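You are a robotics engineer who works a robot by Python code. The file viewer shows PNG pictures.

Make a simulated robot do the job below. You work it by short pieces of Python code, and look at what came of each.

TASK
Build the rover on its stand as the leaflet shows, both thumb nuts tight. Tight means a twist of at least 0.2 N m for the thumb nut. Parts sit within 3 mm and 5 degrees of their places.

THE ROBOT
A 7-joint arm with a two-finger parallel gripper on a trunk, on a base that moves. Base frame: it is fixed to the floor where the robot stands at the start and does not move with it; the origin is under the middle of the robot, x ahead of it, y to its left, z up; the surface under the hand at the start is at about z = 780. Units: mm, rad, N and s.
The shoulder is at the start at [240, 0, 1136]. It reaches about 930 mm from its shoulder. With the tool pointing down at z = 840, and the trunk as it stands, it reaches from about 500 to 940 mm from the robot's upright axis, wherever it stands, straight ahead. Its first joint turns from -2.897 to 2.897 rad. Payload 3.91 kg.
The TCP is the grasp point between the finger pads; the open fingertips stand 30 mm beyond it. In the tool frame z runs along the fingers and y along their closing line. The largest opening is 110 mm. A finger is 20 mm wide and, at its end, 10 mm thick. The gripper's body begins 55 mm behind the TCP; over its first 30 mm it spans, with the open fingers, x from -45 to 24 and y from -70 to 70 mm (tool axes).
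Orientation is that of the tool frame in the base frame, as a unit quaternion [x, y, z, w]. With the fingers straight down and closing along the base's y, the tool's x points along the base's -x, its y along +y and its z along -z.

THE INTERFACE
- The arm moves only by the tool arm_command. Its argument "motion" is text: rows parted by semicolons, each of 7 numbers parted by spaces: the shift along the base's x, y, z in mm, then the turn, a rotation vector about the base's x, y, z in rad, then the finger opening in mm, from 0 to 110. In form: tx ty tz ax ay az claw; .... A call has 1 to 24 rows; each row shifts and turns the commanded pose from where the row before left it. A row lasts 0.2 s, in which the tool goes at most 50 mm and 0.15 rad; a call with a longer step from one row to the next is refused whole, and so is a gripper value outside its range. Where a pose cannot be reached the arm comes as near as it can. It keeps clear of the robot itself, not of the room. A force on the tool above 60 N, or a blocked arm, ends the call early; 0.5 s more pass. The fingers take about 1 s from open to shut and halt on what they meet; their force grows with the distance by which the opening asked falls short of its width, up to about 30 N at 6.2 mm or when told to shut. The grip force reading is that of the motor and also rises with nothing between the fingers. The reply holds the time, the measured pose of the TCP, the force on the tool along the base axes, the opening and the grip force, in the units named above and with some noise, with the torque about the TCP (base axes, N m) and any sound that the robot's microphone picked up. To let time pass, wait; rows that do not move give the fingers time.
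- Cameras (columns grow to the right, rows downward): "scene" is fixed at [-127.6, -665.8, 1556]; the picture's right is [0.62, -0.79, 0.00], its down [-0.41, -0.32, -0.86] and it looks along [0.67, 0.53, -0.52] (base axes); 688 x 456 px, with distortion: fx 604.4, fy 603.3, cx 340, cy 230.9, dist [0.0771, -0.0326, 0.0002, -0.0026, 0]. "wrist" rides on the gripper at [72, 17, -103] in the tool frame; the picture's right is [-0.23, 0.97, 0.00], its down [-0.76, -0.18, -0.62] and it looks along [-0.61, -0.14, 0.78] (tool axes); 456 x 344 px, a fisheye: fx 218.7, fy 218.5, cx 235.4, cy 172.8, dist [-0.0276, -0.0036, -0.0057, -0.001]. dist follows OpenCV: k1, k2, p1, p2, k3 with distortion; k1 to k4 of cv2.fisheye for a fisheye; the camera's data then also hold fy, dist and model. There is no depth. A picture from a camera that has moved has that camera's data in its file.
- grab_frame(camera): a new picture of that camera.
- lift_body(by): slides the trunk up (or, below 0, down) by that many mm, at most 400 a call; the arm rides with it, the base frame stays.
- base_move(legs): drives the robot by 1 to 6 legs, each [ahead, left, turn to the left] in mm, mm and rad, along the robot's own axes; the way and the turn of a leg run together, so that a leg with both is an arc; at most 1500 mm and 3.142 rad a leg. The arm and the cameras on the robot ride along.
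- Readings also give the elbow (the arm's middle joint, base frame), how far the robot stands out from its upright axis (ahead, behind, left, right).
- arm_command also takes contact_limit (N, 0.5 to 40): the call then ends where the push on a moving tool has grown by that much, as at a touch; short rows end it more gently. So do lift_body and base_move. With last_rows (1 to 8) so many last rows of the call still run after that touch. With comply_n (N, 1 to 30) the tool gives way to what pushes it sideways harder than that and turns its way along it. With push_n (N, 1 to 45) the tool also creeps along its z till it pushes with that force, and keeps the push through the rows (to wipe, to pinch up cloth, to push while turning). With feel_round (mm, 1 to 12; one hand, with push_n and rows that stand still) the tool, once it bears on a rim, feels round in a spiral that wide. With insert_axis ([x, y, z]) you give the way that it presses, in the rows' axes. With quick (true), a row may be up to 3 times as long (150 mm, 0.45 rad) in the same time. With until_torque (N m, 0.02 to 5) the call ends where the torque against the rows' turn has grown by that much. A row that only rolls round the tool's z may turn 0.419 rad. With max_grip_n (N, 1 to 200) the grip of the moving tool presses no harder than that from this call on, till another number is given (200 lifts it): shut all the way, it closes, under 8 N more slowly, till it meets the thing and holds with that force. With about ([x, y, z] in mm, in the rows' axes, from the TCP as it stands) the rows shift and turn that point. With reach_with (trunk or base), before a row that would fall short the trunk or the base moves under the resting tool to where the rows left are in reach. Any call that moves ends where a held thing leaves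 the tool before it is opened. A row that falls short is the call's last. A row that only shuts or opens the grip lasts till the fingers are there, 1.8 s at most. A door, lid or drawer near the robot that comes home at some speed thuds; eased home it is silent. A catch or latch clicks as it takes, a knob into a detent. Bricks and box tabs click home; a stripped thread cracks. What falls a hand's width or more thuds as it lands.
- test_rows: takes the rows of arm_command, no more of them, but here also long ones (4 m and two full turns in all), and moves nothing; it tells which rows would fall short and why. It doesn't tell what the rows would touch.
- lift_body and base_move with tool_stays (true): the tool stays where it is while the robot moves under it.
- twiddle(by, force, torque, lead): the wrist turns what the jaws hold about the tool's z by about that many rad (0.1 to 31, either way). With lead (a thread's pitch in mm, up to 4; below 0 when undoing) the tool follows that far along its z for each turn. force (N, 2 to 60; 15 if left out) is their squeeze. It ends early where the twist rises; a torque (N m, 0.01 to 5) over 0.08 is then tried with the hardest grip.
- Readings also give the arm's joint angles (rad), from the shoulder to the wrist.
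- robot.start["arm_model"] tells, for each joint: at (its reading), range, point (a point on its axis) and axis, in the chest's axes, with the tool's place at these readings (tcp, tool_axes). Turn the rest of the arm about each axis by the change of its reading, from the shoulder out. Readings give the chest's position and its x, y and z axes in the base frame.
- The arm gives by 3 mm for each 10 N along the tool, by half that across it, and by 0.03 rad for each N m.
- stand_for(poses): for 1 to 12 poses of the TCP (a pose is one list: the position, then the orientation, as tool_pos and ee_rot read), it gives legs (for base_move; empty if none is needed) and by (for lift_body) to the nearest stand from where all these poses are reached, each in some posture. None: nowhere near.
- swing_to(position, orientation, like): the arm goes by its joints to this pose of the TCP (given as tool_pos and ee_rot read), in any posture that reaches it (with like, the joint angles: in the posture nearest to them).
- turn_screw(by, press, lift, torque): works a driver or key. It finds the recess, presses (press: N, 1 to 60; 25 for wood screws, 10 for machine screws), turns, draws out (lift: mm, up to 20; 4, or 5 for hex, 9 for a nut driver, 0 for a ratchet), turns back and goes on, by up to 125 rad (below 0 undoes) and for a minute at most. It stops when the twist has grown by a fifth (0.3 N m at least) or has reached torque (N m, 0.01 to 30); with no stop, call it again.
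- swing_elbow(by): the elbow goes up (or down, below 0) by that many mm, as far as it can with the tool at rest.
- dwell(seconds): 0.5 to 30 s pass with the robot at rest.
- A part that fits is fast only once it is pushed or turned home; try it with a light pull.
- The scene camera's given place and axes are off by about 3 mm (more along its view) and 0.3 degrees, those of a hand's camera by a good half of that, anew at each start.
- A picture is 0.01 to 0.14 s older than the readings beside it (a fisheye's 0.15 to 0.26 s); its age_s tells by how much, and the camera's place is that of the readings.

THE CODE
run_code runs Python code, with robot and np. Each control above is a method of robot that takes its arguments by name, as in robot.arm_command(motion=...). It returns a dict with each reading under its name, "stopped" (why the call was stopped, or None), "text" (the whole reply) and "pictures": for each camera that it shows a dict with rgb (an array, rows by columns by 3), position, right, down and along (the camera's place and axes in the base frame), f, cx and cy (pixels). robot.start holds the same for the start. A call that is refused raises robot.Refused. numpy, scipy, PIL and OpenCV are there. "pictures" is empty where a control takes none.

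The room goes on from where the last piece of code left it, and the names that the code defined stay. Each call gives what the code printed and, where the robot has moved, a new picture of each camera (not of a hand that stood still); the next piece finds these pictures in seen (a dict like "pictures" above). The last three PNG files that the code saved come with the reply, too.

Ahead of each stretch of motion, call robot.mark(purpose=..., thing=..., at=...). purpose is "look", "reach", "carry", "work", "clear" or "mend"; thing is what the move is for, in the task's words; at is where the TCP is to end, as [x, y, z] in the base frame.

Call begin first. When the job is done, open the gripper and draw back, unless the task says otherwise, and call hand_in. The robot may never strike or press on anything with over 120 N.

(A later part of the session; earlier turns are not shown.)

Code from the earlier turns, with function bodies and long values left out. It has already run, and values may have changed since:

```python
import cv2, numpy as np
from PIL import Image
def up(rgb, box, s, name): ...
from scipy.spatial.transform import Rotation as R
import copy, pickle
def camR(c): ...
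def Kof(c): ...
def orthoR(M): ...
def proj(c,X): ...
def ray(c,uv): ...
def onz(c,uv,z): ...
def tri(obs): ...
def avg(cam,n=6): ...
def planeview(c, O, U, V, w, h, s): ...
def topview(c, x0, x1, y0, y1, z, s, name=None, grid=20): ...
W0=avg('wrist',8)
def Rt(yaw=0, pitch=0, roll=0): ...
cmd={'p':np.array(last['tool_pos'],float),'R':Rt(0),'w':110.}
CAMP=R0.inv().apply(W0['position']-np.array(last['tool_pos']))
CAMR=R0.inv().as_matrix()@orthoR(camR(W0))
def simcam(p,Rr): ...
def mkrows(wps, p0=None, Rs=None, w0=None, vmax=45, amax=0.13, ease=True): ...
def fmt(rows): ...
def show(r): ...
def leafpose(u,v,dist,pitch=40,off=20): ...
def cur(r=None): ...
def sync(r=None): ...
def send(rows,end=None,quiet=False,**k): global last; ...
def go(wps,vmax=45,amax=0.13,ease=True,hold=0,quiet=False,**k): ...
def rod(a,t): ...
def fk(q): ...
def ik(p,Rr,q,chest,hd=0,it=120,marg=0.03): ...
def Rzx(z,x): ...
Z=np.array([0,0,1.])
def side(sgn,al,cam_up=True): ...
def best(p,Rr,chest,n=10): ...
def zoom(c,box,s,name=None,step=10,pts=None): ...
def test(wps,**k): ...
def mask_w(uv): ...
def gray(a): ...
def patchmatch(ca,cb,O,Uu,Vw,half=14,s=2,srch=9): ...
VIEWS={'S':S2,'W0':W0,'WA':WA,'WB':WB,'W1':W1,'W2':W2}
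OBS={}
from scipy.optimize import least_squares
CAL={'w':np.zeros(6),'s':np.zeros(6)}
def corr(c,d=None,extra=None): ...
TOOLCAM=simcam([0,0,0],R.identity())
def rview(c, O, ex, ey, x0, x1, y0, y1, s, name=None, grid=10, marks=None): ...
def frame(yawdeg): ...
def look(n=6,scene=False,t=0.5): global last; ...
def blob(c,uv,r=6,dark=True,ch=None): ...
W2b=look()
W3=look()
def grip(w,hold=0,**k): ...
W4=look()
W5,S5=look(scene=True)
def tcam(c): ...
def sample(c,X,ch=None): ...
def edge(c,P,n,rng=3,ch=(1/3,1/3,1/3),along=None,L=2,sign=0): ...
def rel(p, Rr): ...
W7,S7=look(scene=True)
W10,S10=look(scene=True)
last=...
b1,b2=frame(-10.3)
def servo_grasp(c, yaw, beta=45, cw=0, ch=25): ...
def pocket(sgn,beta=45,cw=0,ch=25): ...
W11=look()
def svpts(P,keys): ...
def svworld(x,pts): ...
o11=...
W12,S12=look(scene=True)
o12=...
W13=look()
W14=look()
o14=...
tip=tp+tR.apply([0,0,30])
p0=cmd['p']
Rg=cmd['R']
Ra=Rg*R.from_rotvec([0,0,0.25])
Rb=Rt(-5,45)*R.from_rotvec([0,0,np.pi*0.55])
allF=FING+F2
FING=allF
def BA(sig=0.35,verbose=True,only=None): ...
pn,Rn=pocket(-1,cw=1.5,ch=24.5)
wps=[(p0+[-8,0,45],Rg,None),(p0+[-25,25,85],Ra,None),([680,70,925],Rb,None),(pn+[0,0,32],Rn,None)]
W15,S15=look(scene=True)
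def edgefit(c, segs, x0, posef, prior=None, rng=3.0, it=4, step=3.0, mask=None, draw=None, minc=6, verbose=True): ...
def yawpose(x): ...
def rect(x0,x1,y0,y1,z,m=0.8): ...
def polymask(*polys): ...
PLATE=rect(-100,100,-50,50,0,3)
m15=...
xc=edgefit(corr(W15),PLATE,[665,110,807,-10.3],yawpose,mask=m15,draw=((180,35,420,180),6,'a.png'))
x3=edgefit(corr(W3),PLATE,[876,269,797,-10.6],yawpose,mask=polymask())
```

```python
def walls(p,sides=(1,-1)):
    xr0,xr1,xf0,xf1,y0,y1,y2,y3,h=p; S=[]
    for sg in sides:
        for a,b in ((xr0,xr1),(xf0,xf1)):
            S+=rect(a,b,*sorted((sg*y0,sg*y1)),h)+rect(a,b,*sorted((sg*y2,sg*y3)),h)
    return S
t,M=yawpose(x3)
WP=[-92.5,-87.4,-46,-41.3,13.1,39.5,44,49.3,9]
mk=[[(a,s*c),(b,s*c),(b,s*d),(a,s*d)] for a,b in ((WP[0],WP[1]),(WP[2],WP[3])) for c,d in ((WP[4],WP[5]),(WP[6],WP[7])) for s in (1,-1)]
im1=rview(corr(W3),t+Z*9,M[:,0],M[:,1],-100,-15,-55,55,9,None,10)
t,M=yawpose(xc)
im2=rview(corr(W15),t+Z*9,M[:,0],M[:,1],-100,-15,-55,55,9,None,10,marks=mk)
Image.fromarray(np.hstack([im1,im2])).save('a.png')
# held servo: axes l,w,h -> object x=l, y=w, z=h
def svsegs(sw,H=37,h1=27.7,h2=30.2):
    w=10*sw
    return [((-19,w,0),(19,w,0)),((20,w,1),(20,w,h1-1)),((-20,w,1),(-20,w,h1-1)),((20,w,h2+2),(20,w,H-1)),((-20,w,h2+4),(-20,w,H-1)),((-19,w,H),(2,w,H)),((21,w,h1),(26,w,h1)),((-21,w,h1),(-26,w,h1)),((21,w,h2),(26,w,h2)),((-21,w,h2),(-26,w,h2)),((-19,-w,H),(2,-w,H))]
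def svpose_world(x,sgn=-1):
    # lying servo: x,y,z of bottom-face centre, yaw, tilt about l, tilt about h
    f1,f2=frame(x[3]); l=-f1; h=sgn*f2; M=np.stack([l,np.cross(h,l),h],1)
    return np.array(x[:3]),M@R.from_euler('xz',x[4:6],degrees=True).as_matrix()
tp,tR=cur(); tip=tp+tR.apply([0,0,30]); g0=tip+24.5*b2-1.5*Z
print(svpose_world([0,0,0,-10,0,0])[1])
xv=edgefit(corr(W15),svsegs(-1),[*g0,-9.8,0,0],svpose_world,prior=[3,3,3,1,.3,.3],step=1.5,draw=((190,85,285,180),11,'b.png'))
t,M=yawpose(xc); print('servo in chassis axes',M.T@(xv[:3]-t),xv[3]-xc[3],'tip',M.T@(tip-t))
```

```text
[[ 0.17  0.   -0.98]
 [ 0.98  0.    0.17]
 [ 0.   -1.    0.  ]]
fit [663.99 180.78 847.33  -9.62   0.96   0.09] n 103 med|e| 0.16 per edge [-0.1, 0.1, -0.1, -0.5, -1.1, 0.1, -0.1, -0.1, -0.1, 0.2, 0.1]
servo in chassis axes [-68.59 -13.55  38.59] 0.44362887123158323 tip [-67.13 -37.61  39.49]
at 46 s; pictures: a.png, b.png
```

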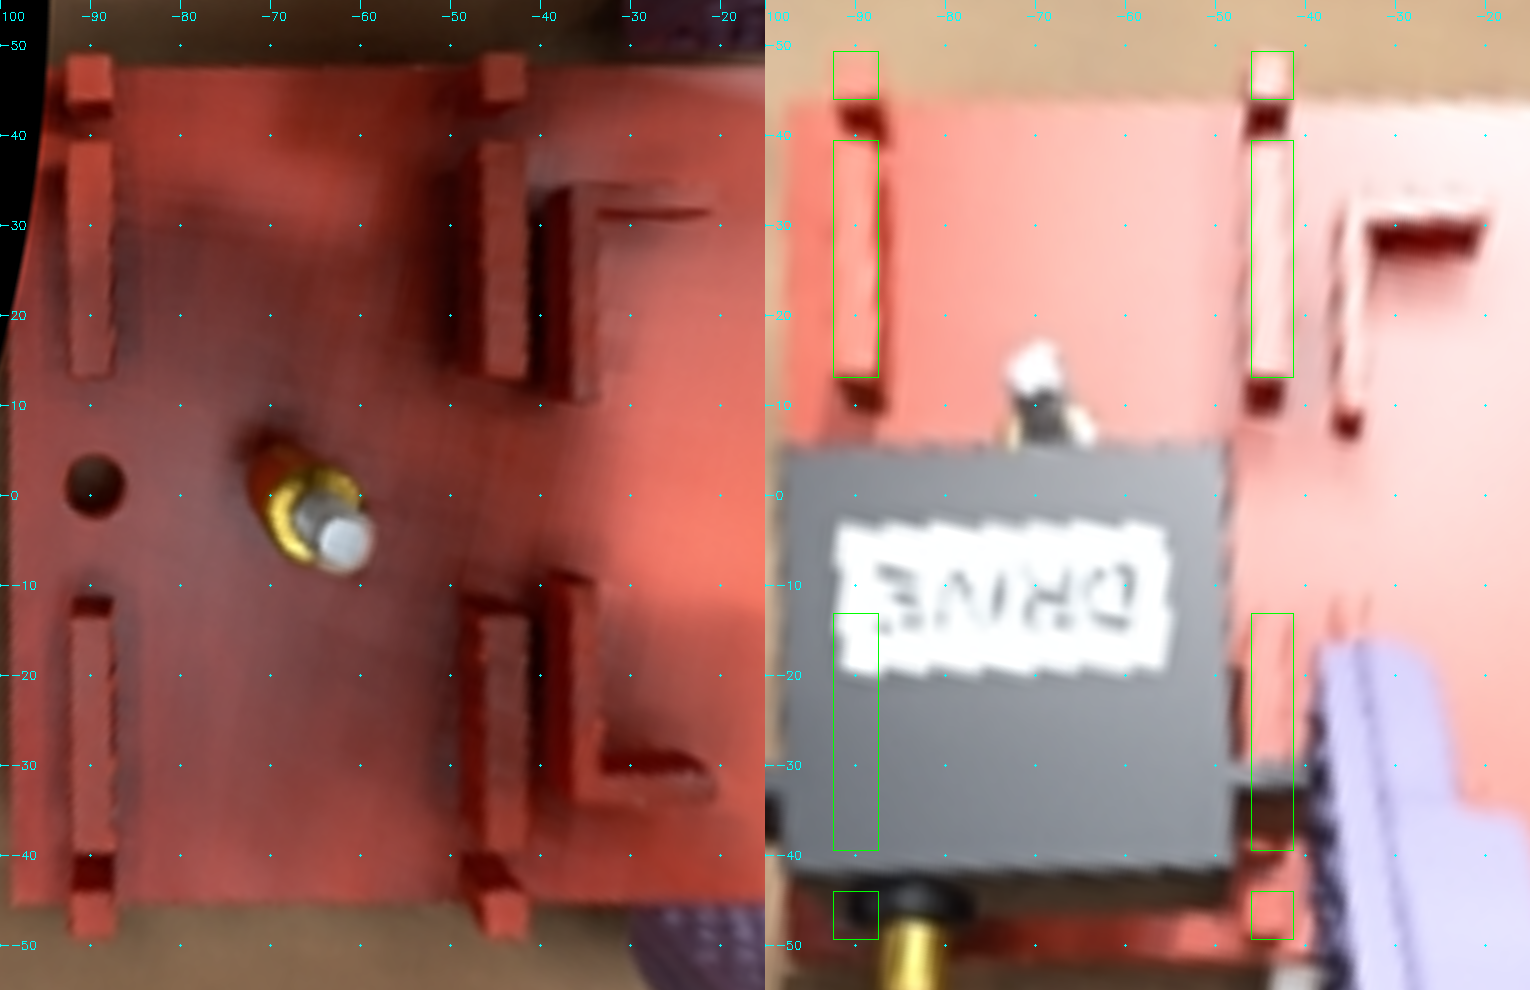

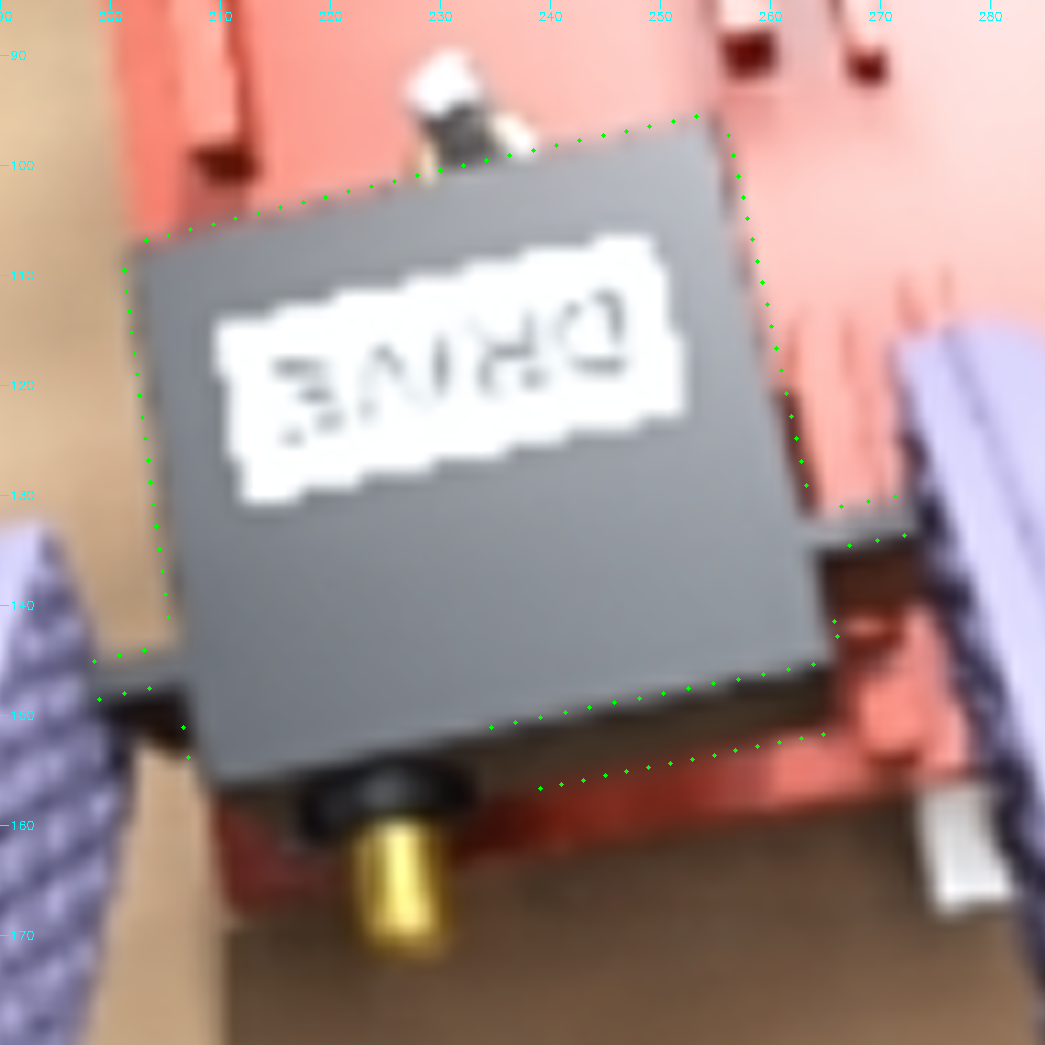

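```python
def nudge(d,dyaw=0,pivot=None,w=None,drot=None,**k):
    rot=R.from_euler('z',dyaw,degrees=True) if drot is None else drot
    mp,_=cur(); dp=np.array(d,float)
    if pivot is not None: dp=dp+rot.apply(mp-pivot)-(mp-pivot)
    return go([(cmd['p']+dp,rot*cmd['R'],w)],**k)
def servo_vs_pocket(Wc,sgn,xc0,inhand,mask,draw=True):
    c=corr(Wc); xc=edgefit(c,PLATE,xc0,yawpose,mask=mask,prior=[3,3,3,1],draw=((150,0,440,200),5,'a.png') if draw else None)
    tp,tR=Wc['tp'],Wc['tR']; t=tp+tR.apply(inhand[0]); Mo=tR.as_matrix()@inhand[1]
    def pf(x): return t+x[:3],R.from_euler('z',x[3],degrees=True).as_matrix()@Mo
    xv=edgefit(c,svsegs(sgn)[:3]+svsegs(sgn)[5:],[0,0,0,0],pf,prior=[1,1,.1,.5],step=1.5,rng=2,draw=((190,85,285,180),11,'b.png') if draw else None)
    tv,Mv=pf(xv); tc,Mc=yawpose(xc); loc=Mc.T@(tv+Mv@[0,0,28.95]-tc); L=Mc.T@Mv
    dyaw=np.degrees(np.arctan2(-L[1,0],-L[0,0]))
    print('tab centre in chassis axes',loc,'want',(-66.9,sgn*41.6,10),'yaw',round(dyaw,2),'tilt of l,h',np.degrees(L[2,[0,2]]))
    return xc,Mc@(np.array([-66.9,sgn*41.6,10])-loc),-dyaw,tv+Mv@[0,0,28.95]
tv,Mv=svpose_world(xv); tp,tR=cur(); inh=(tR.inv().apply(tv-tp),tR.inv().as_matrix()@Mv); print(inh)
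xc,d,dy,piv=servo_vs_pocket(W15,-1,xc,inh,m15,False)
nudge([d[0],d[1],d[2]+12.5],dy,piv,vmax=8,hold=1)
W16=look()
xc,d,dy,piv=servo_vs_pocket(W16,-1,xc,inh,m15); print(d,dy)
```

```text
(array([16.42, -1.34, 47.61]), array([[-0.  , -0.72, -0.7 ],
       [-1.  , -0.  ,  0.  ],
       [-0.  ,  0.7 , -0.72]]))
fit [665.35 110.88 808.74 -10.07] n 147 med|e| 0.13 per edge [0.1, -0.1, 0.2, -0.1]
fit [ 0.   -0.    0.01  0.03] n 99 med|e| 0.16 per edge [-0.1, 0.1, -0.1, 0.1, -0.1, -0.1, -0.1, 0.2, 0.1]
tab centre in chassis axes [-68.34 -42.5   39.08] want (-66.9, -41.6, 10) yaw 0.48 tilt of l,h [-0.09  0.96]
t 47.4 pos [619.9, 185.9, 852.4] rot [0.921, -0.082, 0.38, 0.036] F [0.1, -0.6, -1.2] T [-0.01, -0.02, 0.03] w 52.9 g 29.8 | stopped: None
   > joints allow a turn about the tool's z of: [0.349, -3.142]
look at [619.8, 185.9, 852.5] [0.921, -0.082, 0.38, 0.036] F [-0.3, -0.2, -1.5] T [-0.02, 0.01, 0.01] w 52.9 cmd-err [ 0.23  1.27 -1.63] [-0.2   0.18  0.51]
fit [666.04 110.95 810.58 -10.19] n 151 med|e| 0.17 per edge [0.1, -0.1, 0.1, -0.2]
fit [ 0.43 -0.64  1.52 -0.14] n 98 med|e| 0.18 per edge [-0.1, 0.1, -0.1, 0.1, 0.0, 0.2, -0.1, 0.2, 2.0]
tab centre in chassis axes [-66.26 -41.95  21.75] want (-66.9, -41.6, 10) yaw -0.08 tilt of l,h [-0.12  0.95]
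[  0.46   0.57 -11.75] 0.084644122065182
at 48 s; pictures: scene, wrist, a.png, b.png
```

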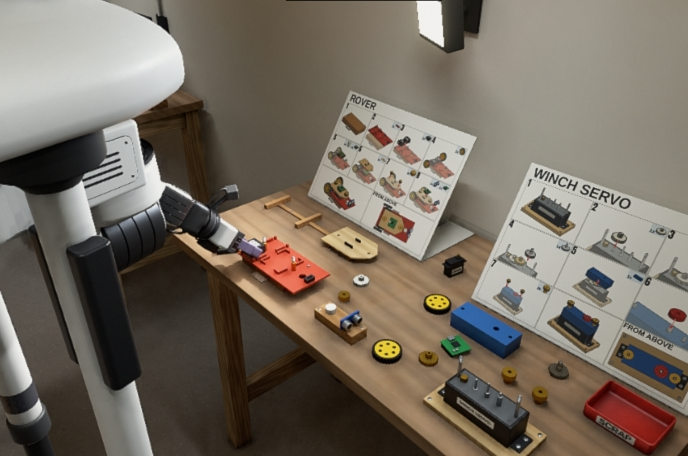

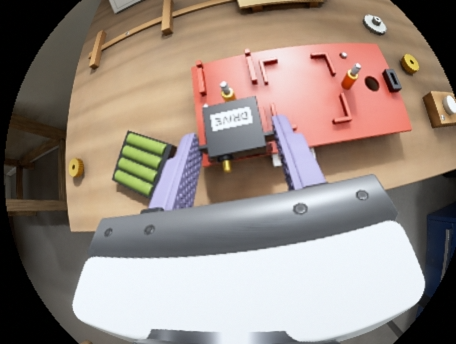

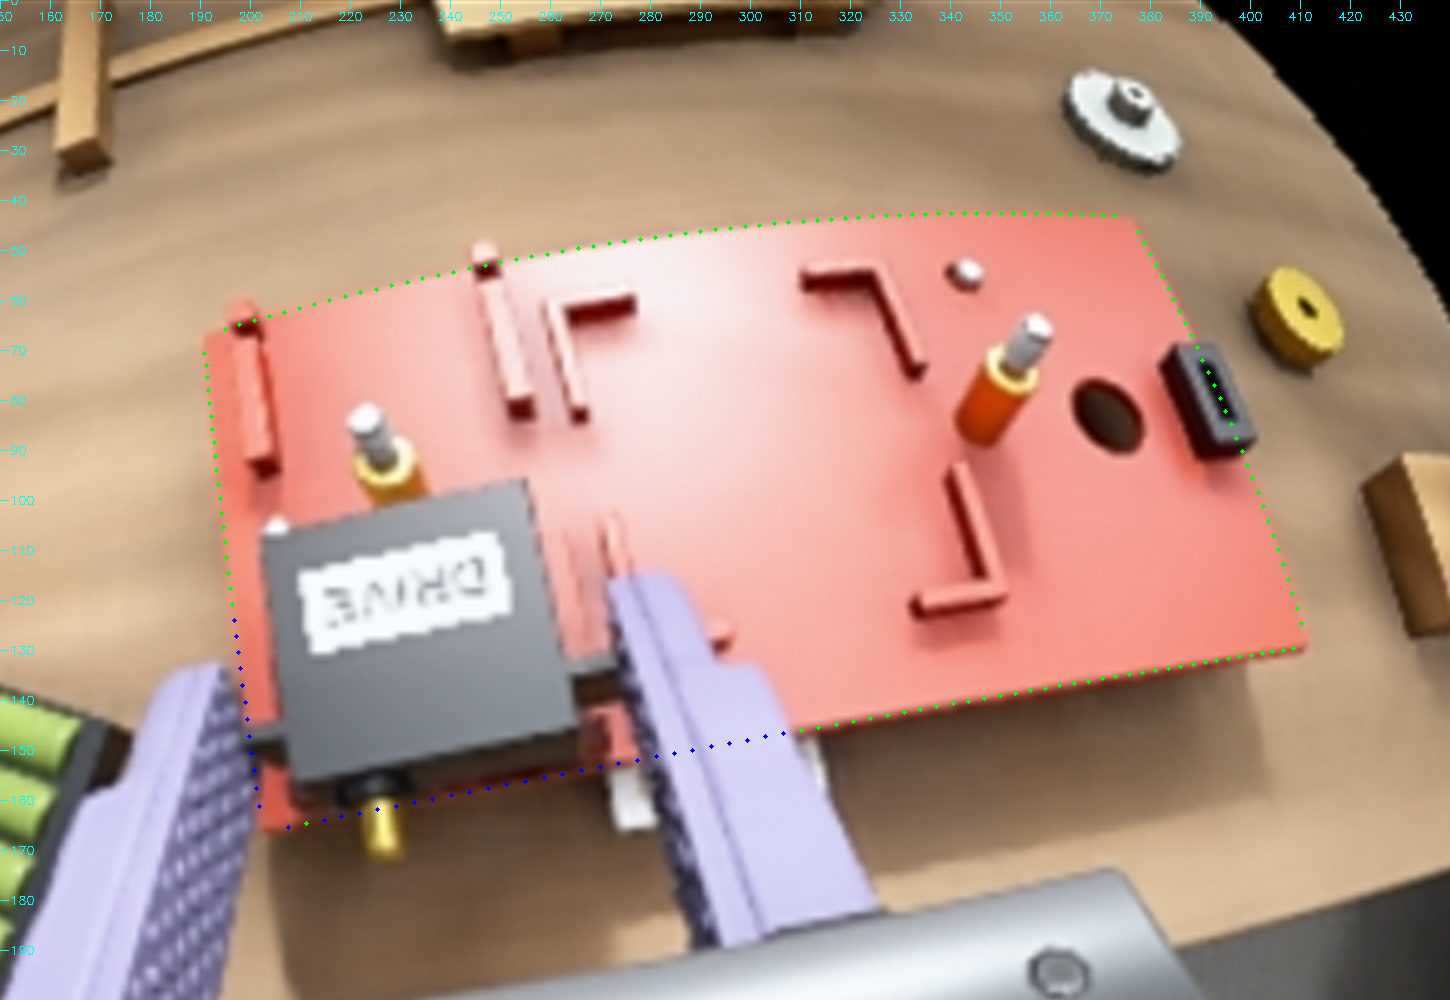

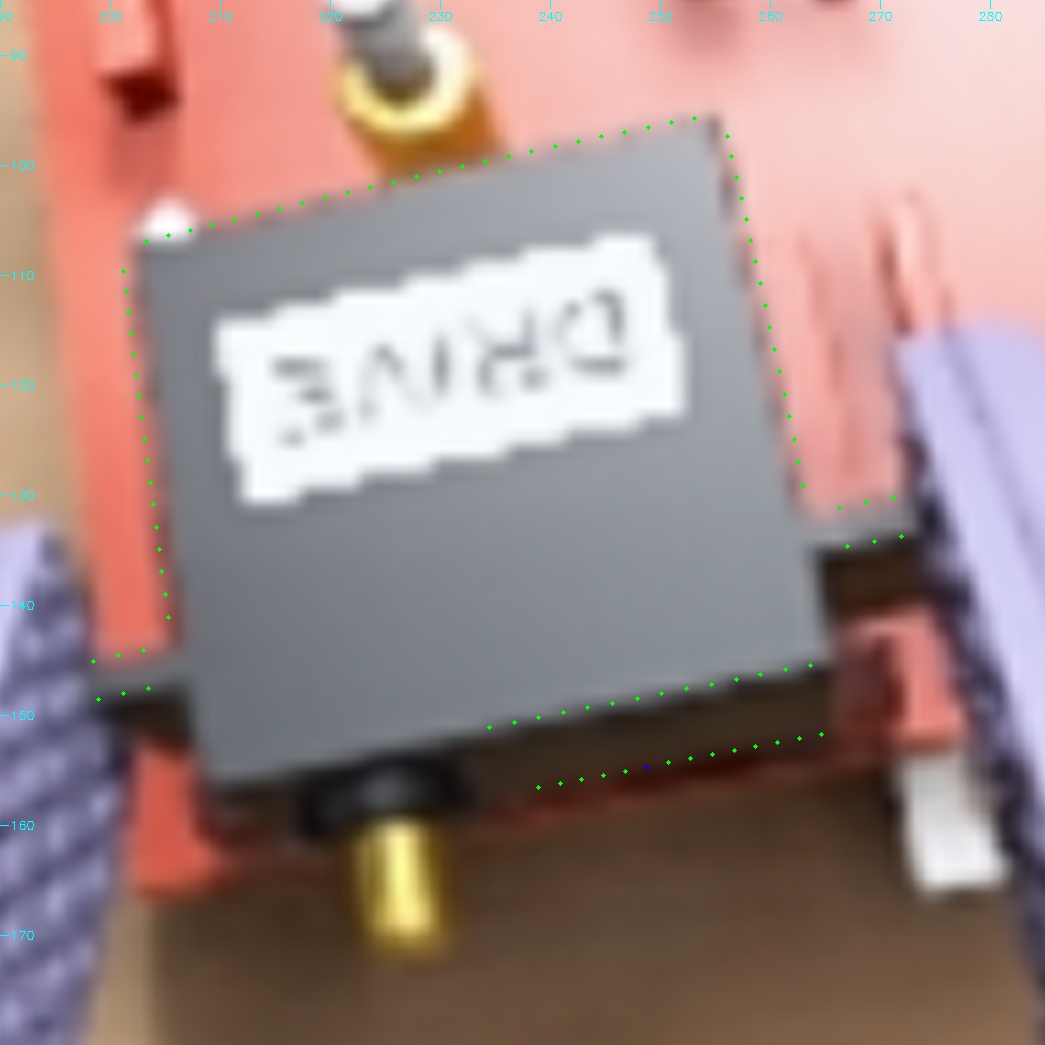

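```python
for n,w in (('W2b',W2b),('W3',W3),('W4',W4),('W5',W5),('W7',W7),('W10',W10),('W11',W11),('W12',W12),('W13',W13),('W14',W14),('W15',W15),('W16',W16)):
    Mt=w['tR'].as_matrix().T
    print(n,Mt@(w['position']-w['tp'])-CAMP,np.degrees(R.from_matrix(Mt@orthoR(camR(w))@CAMR.T).as_rotvec()))
W16b=look(); print(W16b['position'],W16['position'])
xc,d,dy,piv=servo_vs_pocket(W16b,-1,xc,inh,m15,False); print(d,dy)
```

```text
W2b [ 1.49 -1.78  0.94] [-0.18 -0.18  0.08]
W3 [ 0.84 -1.97 -0.32] [-0.3  -0.11 -0.01]
W4 [ 0.83 -2.07 -0.32] [-0.33 -0.11 -0.01]
W5 [ 0.96 -2.7   0.32] [-0.2  -0.22  0.04]
W7 [ 2.11 -1.72  1.36] [-0.21 -0.24 -0.06]
W10 [ 1.31 -0.55  1.28] [-0.25 -0.15  0.16]
W11 [ 0.82 -0.52 -0.05] [-0.08 -0.07  0.02]
W12 [-0.08 -0.53 -1.22] [-0.27 -0.    0.04]
W13 [ 2.1  -0.29 -0.71] [-0.09 -0.03  0.  ]
W14 [ 0.96  0.29 -0.7 ] [-0.19 -0.07 -0.01]
W15 [ 0.64 -1.83 -0.02] [-0.08 -0.01 -0.04]
W16 [ 2.42 -1.13 -0.91] [-0.1  -0.1   0.07]
look at [619.8, 185.9, 852.5] [0.921, -0.082, 0.38, 0.036] F [-1.0, 0.2, -1.2] T [-0.02, 0.0, 0.03] w 52.9 cmd-err [ 0.23  1.27 -1.63] [-0.2   0.18  0.51]
[595.8 174.1 979. ] [595.9 174.1 979. ]
fit [665.94 110.94 810.62 -10.21] n 151 med|e| 0.17 per edge [0.1, -0.1, 0.1, -0.2]
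fit [ 0.34 -0.64  1.44 -0.15] n 97 med|e| 0.17 per edge [-0.1, 0.1, -0.0, 0.1, -0.0, 0.3, -0.1, 0.2, 2.0]
tab centre in chassis axes [-66.26 -41.96  21.64] want (-66.9, -41.6, 10) yaw -0.07 tilt of l,h [-0.12  0.95]
[  0.47   0.57 -11.64] 0.07219243269554591
at 48 s; pictures: scene, wrist
```

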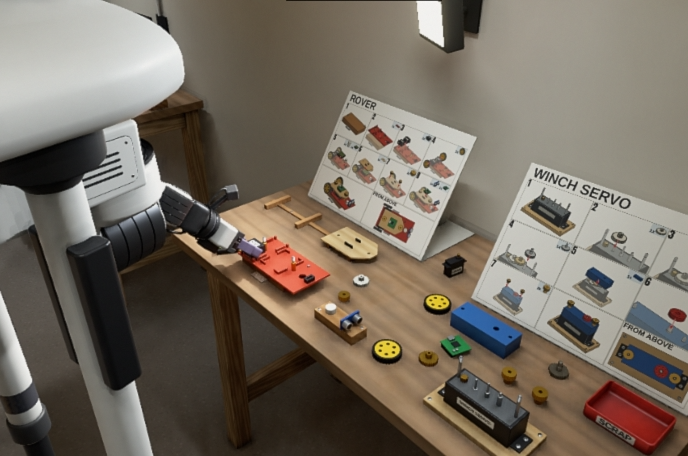

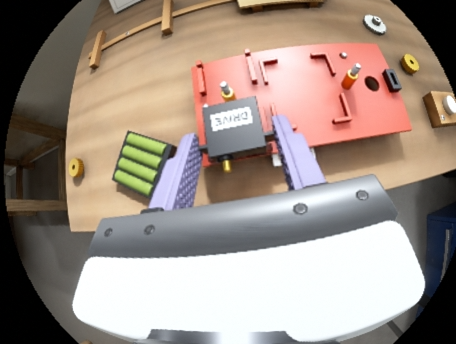

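```python
def tooled(w):
    c=simcam(w['tp'],w['tR']); o=dict(w)
    for k in ('position','right','down','along'): o[k]=c[k]
    return o
def mix(w,a):
    c=simcam(w['tp'],w['tR']); o=dict(w); Mt=w['tR'].as_matrix()
    o['position']=a*c['position']+(1-a)*(w['position']-Mt@np.array([1.15,-1.15,0])); 
    return o
for nm,fn in (('picture',lambda w:w),('tool',tooled)):
    print(nm)
    for w,m in ((W10,polymask()),(W15,m15),(W16,m15)): print('  ',edgefit(corr(fn(w)),PLATE,[665,110,807,-10.3],yawpose,mask=m,verbose=False))
    for w in (W2b,W3): print('  ',edgefit(corr(fn(w)),PLATE,[876,269,797,-10.6],yawpose,mask=polymask(),verbose=False))
    for w,o in ((W11,o11),(W12,o12),(W13,{k[3:]:v['W13'] for k,v in OBS.items() if 'W13' in v and k[3]!='l'})):
        c=corr(fn(w)); s=least_squares(lambda x:(proj(c,svworld(x[:4],svpts([19.7,9.8,36.8,27.9,30.2,26.8,10.2,47.5],o.keys())))-np.array(list(o.values()))).ravel(),[795,-80,780,-1.55]); print('   servo',s.x)
CALbak=copy.deepcopy(CAL); Vbak=dict(VIEWS)
W0['tp'],W0['tR']=cur(robot.start)
for n in VIEWS:
    if 'tp' in VIEWS[n]: VIEWS[n]=tooled(VIEWS[n])
PX,CC=BA(only=('sv_b','dk','pin','ch_h','st'))
```

```text
picture
   [665.1  111.15 807.07 -10.34]
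   [665.34 110.87 808.74 -10.06]
   [666.04 110.95 810.58 -10.19]
   [875.98 269.73 797.26 -10.65]
   [875.92 268.74 798.69 -10.89]
   servo [795.75 -80.24 779.36  -1.54]
   servo [796.75 -80.39 779.79  -1.56]
   servo [794.59 -79.22 779.5   -1.55]
tool
   [664.82 110.38 808.19 -10.17]
   [664.78 109.51 808.15 -10.1 ]
   [665.23 110.23 808.4  -10.1 ]
   [876.98 268.82 797.87 -10.56]
   [876.99 267.95 798.44 -10.91]
   servo [796.35 -79.96 779.46  -1.54]
   servo [797.48 -80.51 778.94  -1.56]
   servo [796.51 -79.09 780.43  -1.55]
w [-0.11  0.29 -2.81] [-0.26  0.01  0.23] sd [0.26 0.6  0.74] [0.14 0.08 0.08]
s [0.57 3.46 5.85] [ 0.04  0.09 -0.14] finger off [-0.3   0.94 -0.23]
[[ 0.2 -0.2  0.3  0.4  0.1 -0.3  0.2  0.1  0.  -0.5  0.1 -0.4]
 [ 0.4 -0.2  0.   0.  -0.1 -0.   0.2 -0.1 -0.3 -0.3  0.2  0. ]]
S 37 rms 0.21 worst nut2 [-0.04  0.7 ] 
W0 14 rms 0.29 worst pin_r [0.17 0.85] [ 0.1   0.51  0.07 -0.39 -0.03  0.45]
WA 33 rms 0.02 worst L35 [ 0.02 -0.08] [ 0.28  0.24 -0.18 -0.18 -0.11 -0.52]
WB 26 rms 0.02 worst L30 [-0.02 -0.07] [ 0.03  0.77  0.28 -0.44  0.35  0.5 ]
W1 23 rms 0.13 worst ch_ff [-0.32 -0.18] [ 0.88  1.08 -0.95  0.05  0.51  0.65]
W2 16 rms 0.14 worst ch_hr [ 0.38 -0.07] [ 0.34  0.05  0.19  0.05 -0.03  0.04]
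W3 7 rms 0.09 worst ch_hr [-0.2   0.02] [-0.19 -0.52 -0.02  0.06  0.08 -0.08]
W5 3 rms 0.11 worst st_nr [-0.02  0.15] [-0.11  0.28 -0.02 -0.2  -0.09 -0.06]
W11 18 rms 0.17 worst dk_nr [ 0.05 -0.51] [ 0.02  0.08 -0.01 -0.03  0.25 -0.08]
W12 13 rms 0.18 worst sv_b-+ [-0.47 -0.13] [ 0.57  0.31 -0.52 -0.06  0.17 -0.13]
W10 7 rms 0.18 worst pin_f [-0.11 -0.36] [-0.16 -0.01  0.26  0.04 -0.35  0.2 ]
W7 1 rms 0.03 worst pin_r [-0.04 -0.  ] [-0.16  0.01 -0.02  0.   -0.04 -0.04]
W13 12 rms 0.10 worst sv_l0 [ 0.24 -0.01] [-0.81 -0.51  0.24  0.11 -0.17 -0.01]
ch_hr [894.14 356.53 799.16]
ch_hf [900.69 215.19 798.42]
dk_nr [806.66 122.56 796.96]
dk_fr [889.69 107.43 797.13]
dk_hr [845.03  98.09 796.98]
dk_hf [825.26  -4.64 797.19]
st_nf [614.29  62.36 802.79]
st_ff [695.78  48.16 802.63]
st_nr [641.01 214.55 802.07]
st_fr [723.95 200.   802.57]
st_nfb [613.12  62.76 782.24]
pin_f [688.29  56.52 811.28]
pin_r [681.14 198.01 810.9 ]
sv_b++ [787.24 -99.7  779.92]
sv_b-+ [786.42 -60.38 779.65]
dk_ff [870.04   0.93 796.61]
at 48 s; pictures: none, as the robot has not moved
```

```python
def look(n=6,scene=False,t=0.5):
    global last
    last=robot.dwell(seconds=t); w=avg('wrist',n); w['tp'],w['tR']=cur(); w['width']=last['width']; w=tooled(w)
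    print('look at',last['tool_pos'],last['ee_rot'],'F',last['contact_force'],'T',last['ft_torque'],'w',last['width'],'cmd-err',cur()[0]-cmd['p'],np.degrees((cur()[1]*cmd['R'].inv()).as_rotvec()),'elbow',last['elbow'])
    return (w,avg('scene',n)) if scene else w
W15=tooled(W15); W16b=tooled(W16b)
xv=edgefit(corr(W15),svsegs(-1),[*g0,-9.8,0,0],svpose_world,prior=[3,3,3,1,.3,.3],step=1.5)
tv,Mv=svpose_world(xv); inh=(W15['tR'].inv().apply(tv-W15['tp']),W15['tR'].inv().as_matrix()@Mv); print(inh)
xc,d,dy,piv=servo_vs_pocket(W16b,-1,xc,inh,m15,False); print(d,dy)
nudge([d[0],d[1],-1],dy,piv,hold=1)
nudge([0,0,d[2]-1.5],vmax=1.5,ease=False,contact_limit=6)
W17=look()
xc,d,dy,piv=servo_vs_pocket(W17,-1,xc,inh,m15); print(d,dy)
```

```text
fit [663.33 179.31 846.62  -9.64   1.04   0.08] n 103 med|e| 0.15 per edge [-0.1, 0.1, -0.1, -0.5, -1.0, 0.1, -0.0, -0.1, -0.1, 0.2, 0.1]
(array([15.64,  0.21, 47.84]), array([[-0.  , -0.72, -0.7 ],
       [-1.  , -0.  ,  0.  ],
       [-0.  ,  0.7 , -0.72]]))
fit [665.28 110.36 807.93 -10.15] n 151 med|e| 0.16 per edge [0.1, -0.1, 0.1, -0.2]
fit [ 0.01  0.11 -0.03 -0.02] n 98 med|e| 0.18 per edge [-0.0, 0.2, -0.1, 0.0, -0.0, 0.4, -0.1, 0.3, 2.0]
tab centre in chassis axes [-66.06 -42.2   22.19] want (-66.9, -41.6, 10) yaw -0.02 tilt of l,h [-0.11  1.04]
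[  0.74   0.72 -12.19] 0.017186936066170885
t 49.0 pos [622.0, 186.7, 851.3] rot [0.921, -0.082, 0.38, 0.036] F [0.7, -0.4, -0.6] T [0.02, 0.02, -0.01] w 52.9 g 30.5 | stopped: None
   > joints allow a turn about the tool's z of: [0.349, -3.142]
t 51.4 pos [621.5, 187.6, 842.1] rot [0.92, -0.081, 0.382, 0.034] F [0.7, 1.1, 0.0] T [0.04, -0.03, 0.02] w 52.9 g 29.8 | stopped: stopped in row 10: the force on the tool changed by as much as was asked; the commanded pose now lies on the row's line, as far along as the tool got
   > joints allow a turn about the tool's z of: [0.524, -2.967]
   > stopped in row 10: the force on the tool changed by as much as was asked; the commanded pose now lies on the row's line, as far along as the tool got
look at [621.6, 187.5, 842.1] [0.92, -0.081, 0.382, 0.034] F [-0.8, 0.0, 0.8] T [0.04, -0.03, 0.02] w 52.9 cmd-err [ 0.1 -0.1  0. ] [0. 0. 0.] elbow [243.2, 350.0, 1227.8]
fit [667.59 111.23 807.36 -10.04] n 154 med|e| 0.13 per edge [0.1, -0.1, 0.1, -0.1]
fit [-0.02 -0.2   0.06  0.16] n 91 med|e| 0.19 per edge [0.0, -0.1, 0.5, 0.2, -0.2, 0.0, -0.1, 0.0, -0.5]
tab centre in chassis axes [-66.49 -42.6   12.52] want (-66.9, -41.6, 10) yaw 0.24 tilt of l,h [0.08 0.8 ]
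[ 1.05  0.23 -2.52] -0.24226544540155778
at 52 s; pictures: scene, wrist, a.png, b.png
```

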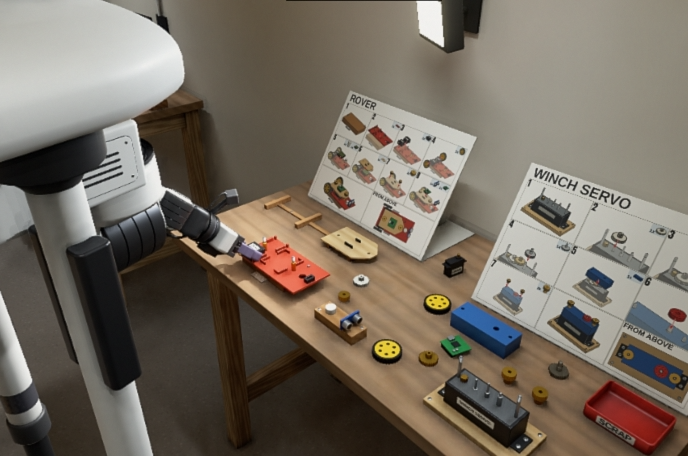

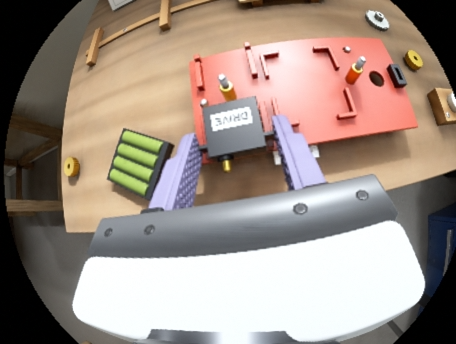

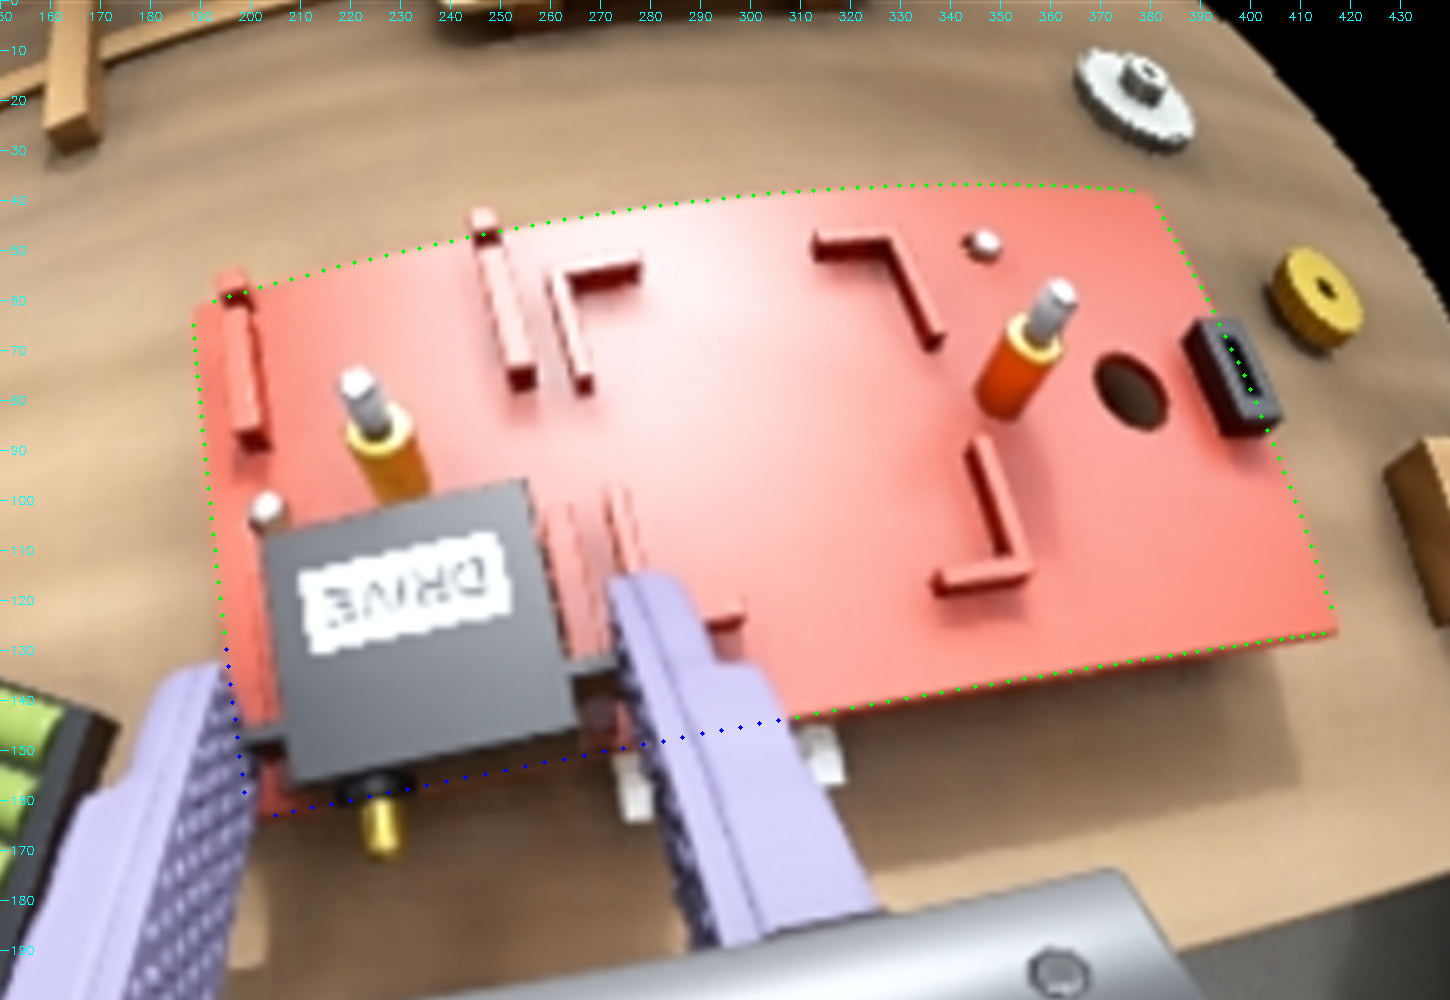

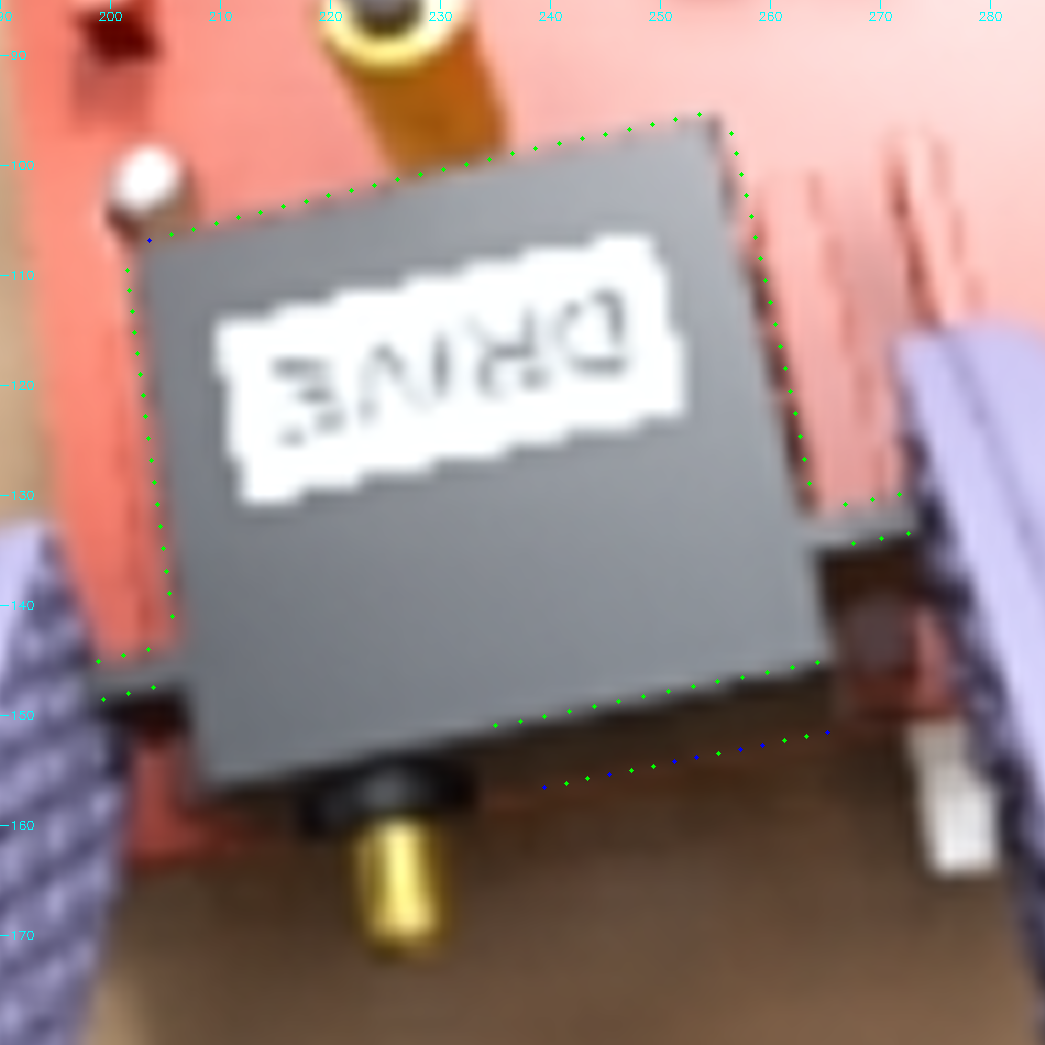

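```python
robot.mark(purpose='work',thing='servo',at=[621.5,187.5,839.5])
nudge([0,0,-4],vmax=1.5,ease=False,hold=2)
W18=look()
xc,d,dy,piv=servo_vs_pocket(W18,-1,xc,inh,m15,False); print(d,dy)
```

```text
t 53.0 pos [621.4, 187.5, 842.0] rot [0.919, -0.083, 0.385, 0.035] F [-0.7, 0.4, 12.9] T [-0.04, -0.11, 0.05] w 52.9 g 30.1 | stopped: None
   > mean force: [-1.1, -0.18, 12.73]
   > joints allow a turn about the tool's z of: [0.698, -2.967]
look at [621.4, 187.5, 842.0] [0.919, -0.083, 0.385, 0.035] F [-1.0, -0.5, 12.9] T [-0.05, -0.16, 0.05] w 52.9 cmd-err [-0.1 -0.1  3.9] [-0.05 -0.36 -0.25] elbow [244.7, 348.7, 1223.8]
fit [667.31 111.15 807.47 -10.14] n 153 med|e| 0.13 per edge [0.0, -0.1, 0.1, -0.1]
fit [-0.   -0.2   0.02  0.15] n 96 med|e| 0.18 per edge [0.1, -0.1, 0.4, 0.2, -0.1, 0.0, -0.1, -0.0, -0.3]
tab centre in chassis axes [-66.46 -42.47  12.36] want (-66.9, -41.6, 10) yaw 0.08 tilt of l,h [0.09 0.43]
[ 0.94  0.28 -2.36] -0.07609924064227008
at 54 s; pictures: scene, wrist
```

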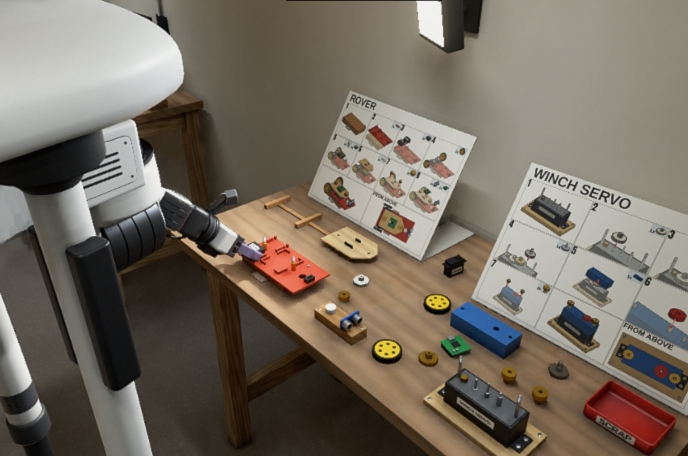

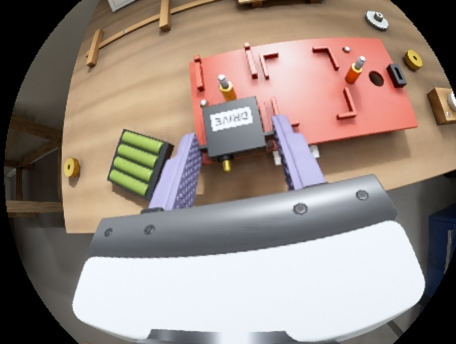

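```python
nudge([0,0,3.6],vmax=2,ease=False,quiet=True)
robot.mark(purpose='clear',thing='servo',at=[600,191,885])
grip(63)
zt=cmd['R'].apply([0,0,1])
go([(cmd['p']-zt*32+[0,0,15],None,70)],vmax=20)
W19,S19=look(scene=True)
zoom(W19,(150,0,440,200),5,'a.png',10);
zoom(S19,(215,215,305,285),12,'b.png',10);
```

```text
t 54.9 pos [620.3, 186.8, 841.6] rot [0.92, -0.082, 0.382, 0.035] F [-0.1, 0.0, -0.2] T [0.03, -0.03, 0.01] w 62.9 g 0.0 | stopped: None
   > mean force: [0.15, 0.46, 1.54]
   > joints allow a turn about the tool's z of: [0.698, -2.967]
t 57.0 pos [596.8, 189.3, 878.4] rot [0.92, -0.081, 0.381, 0.033] F [-0.7, 0.2, -0.1] T [-0.02, -0.01, -0.03] w 69.9 g 0.0 | stopped: None
   > joints allow a turn about the tool's z of: [0.873, -1.571]
look at [596.9, 189.3, 878.3] [0.92, -0.081, 0.381, 0.033] F [0.6, 0.7, -0.4] T [0.01, 0.01, 0.01] w 69.9 cmd-err [-2.29 -2.28 -0.99] [0.11 0.1  0.04] elbow [176.6, 346.6, 1212.3]
at 58 s; pictures: scene, wrist, a.png, b.png
```

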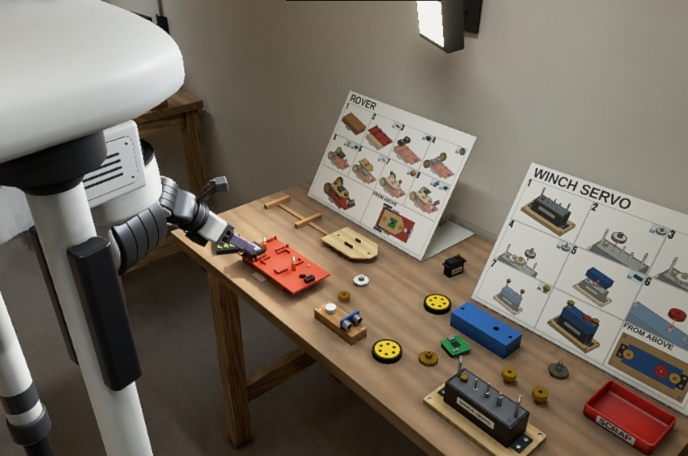

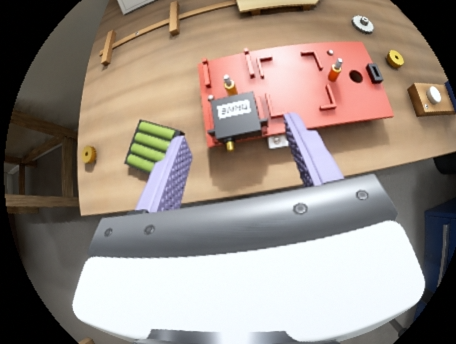

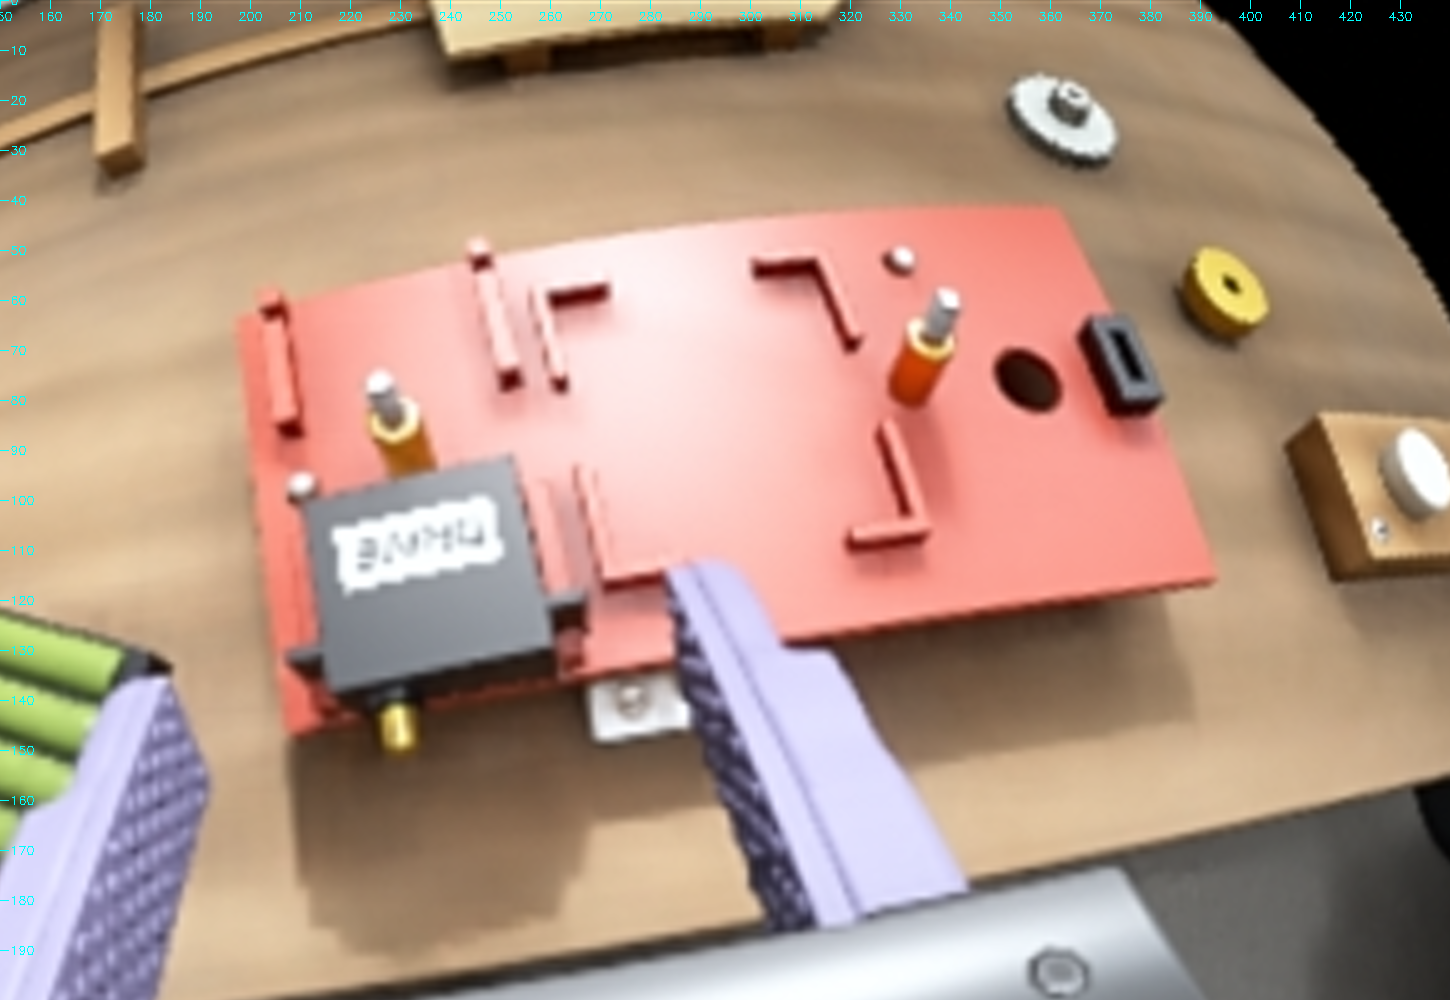

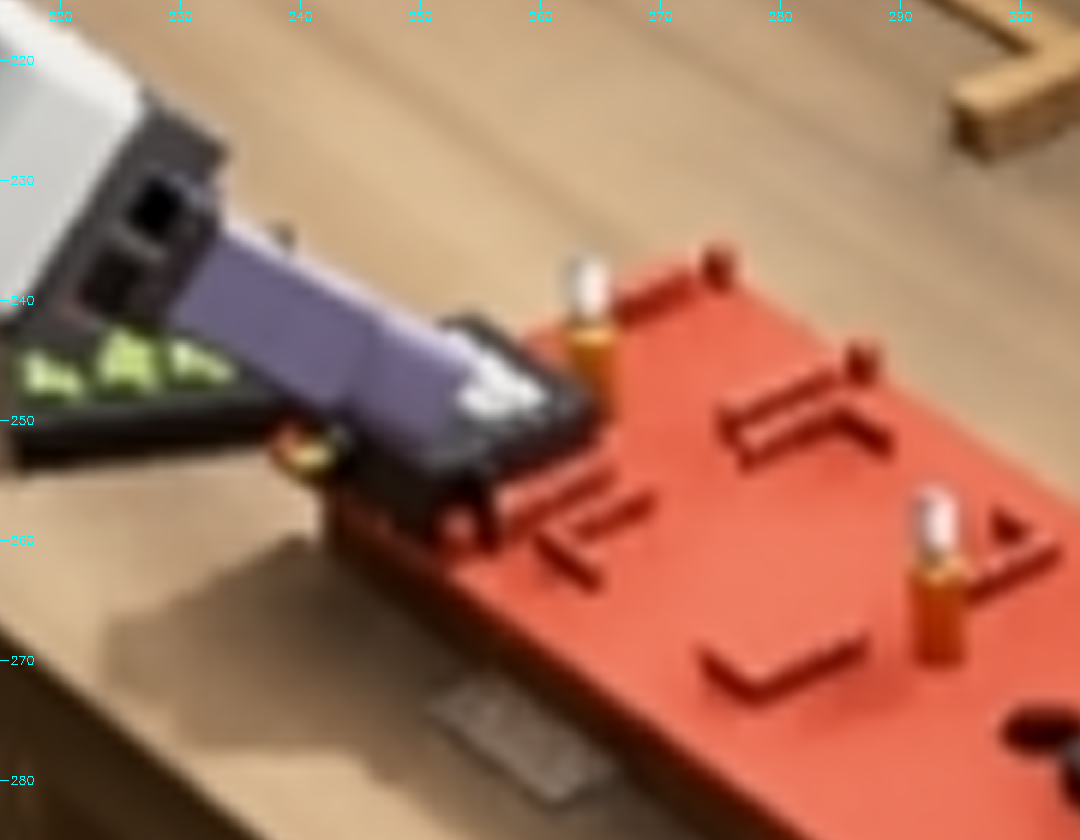

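```python
Os=np.array([665.3,110.5,807.5]); b1,b2=frame(-10.2)
cs=corr(S19)
print(onz(cs,[(443,273.2),(449,277.5),(462.6,271.8)],780), tri([(cs,(458.2,254.3)),(corr(VIEWS['W11']),(180.3,201.6)),(CC['WA'],(82.2,45.2))]))
sv2=np.array([897.5,-185,780]); y2=-18.6
pv=sv2+[0,0,50]; Rv=Rt(y2-90)
mid=np.array([815,-125,780.])
pg,Rg=servo_grasp(mid,-10.2); pf,Rf=pocket(1)
w1=[([660,120,930],Rt(-175,-25),76),([790,-90,930],Rt(-125,0),76),(pv+[-12,0,60],Rv,72),(pv,Rv,70),(pv+[0,0,20],Rv,50),(mid+[10,-10,75],Rt(-40),50),(mid+[0,0,50],Rt(-10.2),50),(pg,Rg,64),(pg+[0,0,70],Rg,50),([770,30,915],Rt(-10.2,0),50),(pf+[0,0,35],Rf,50),(pf,Rf,50)]
test(w1)
```

```text
[[ 883.32 -167.37  780.  ]
 [ 877.08 -185.85  780.  ]
 [ 915.09 -198.67  780.  ]] (array([ 907.72, -187.28,  825.06]), [0.78, 1.2, 0.99])
every row is in reach
at 58 s; pictures: scene, wrist
```

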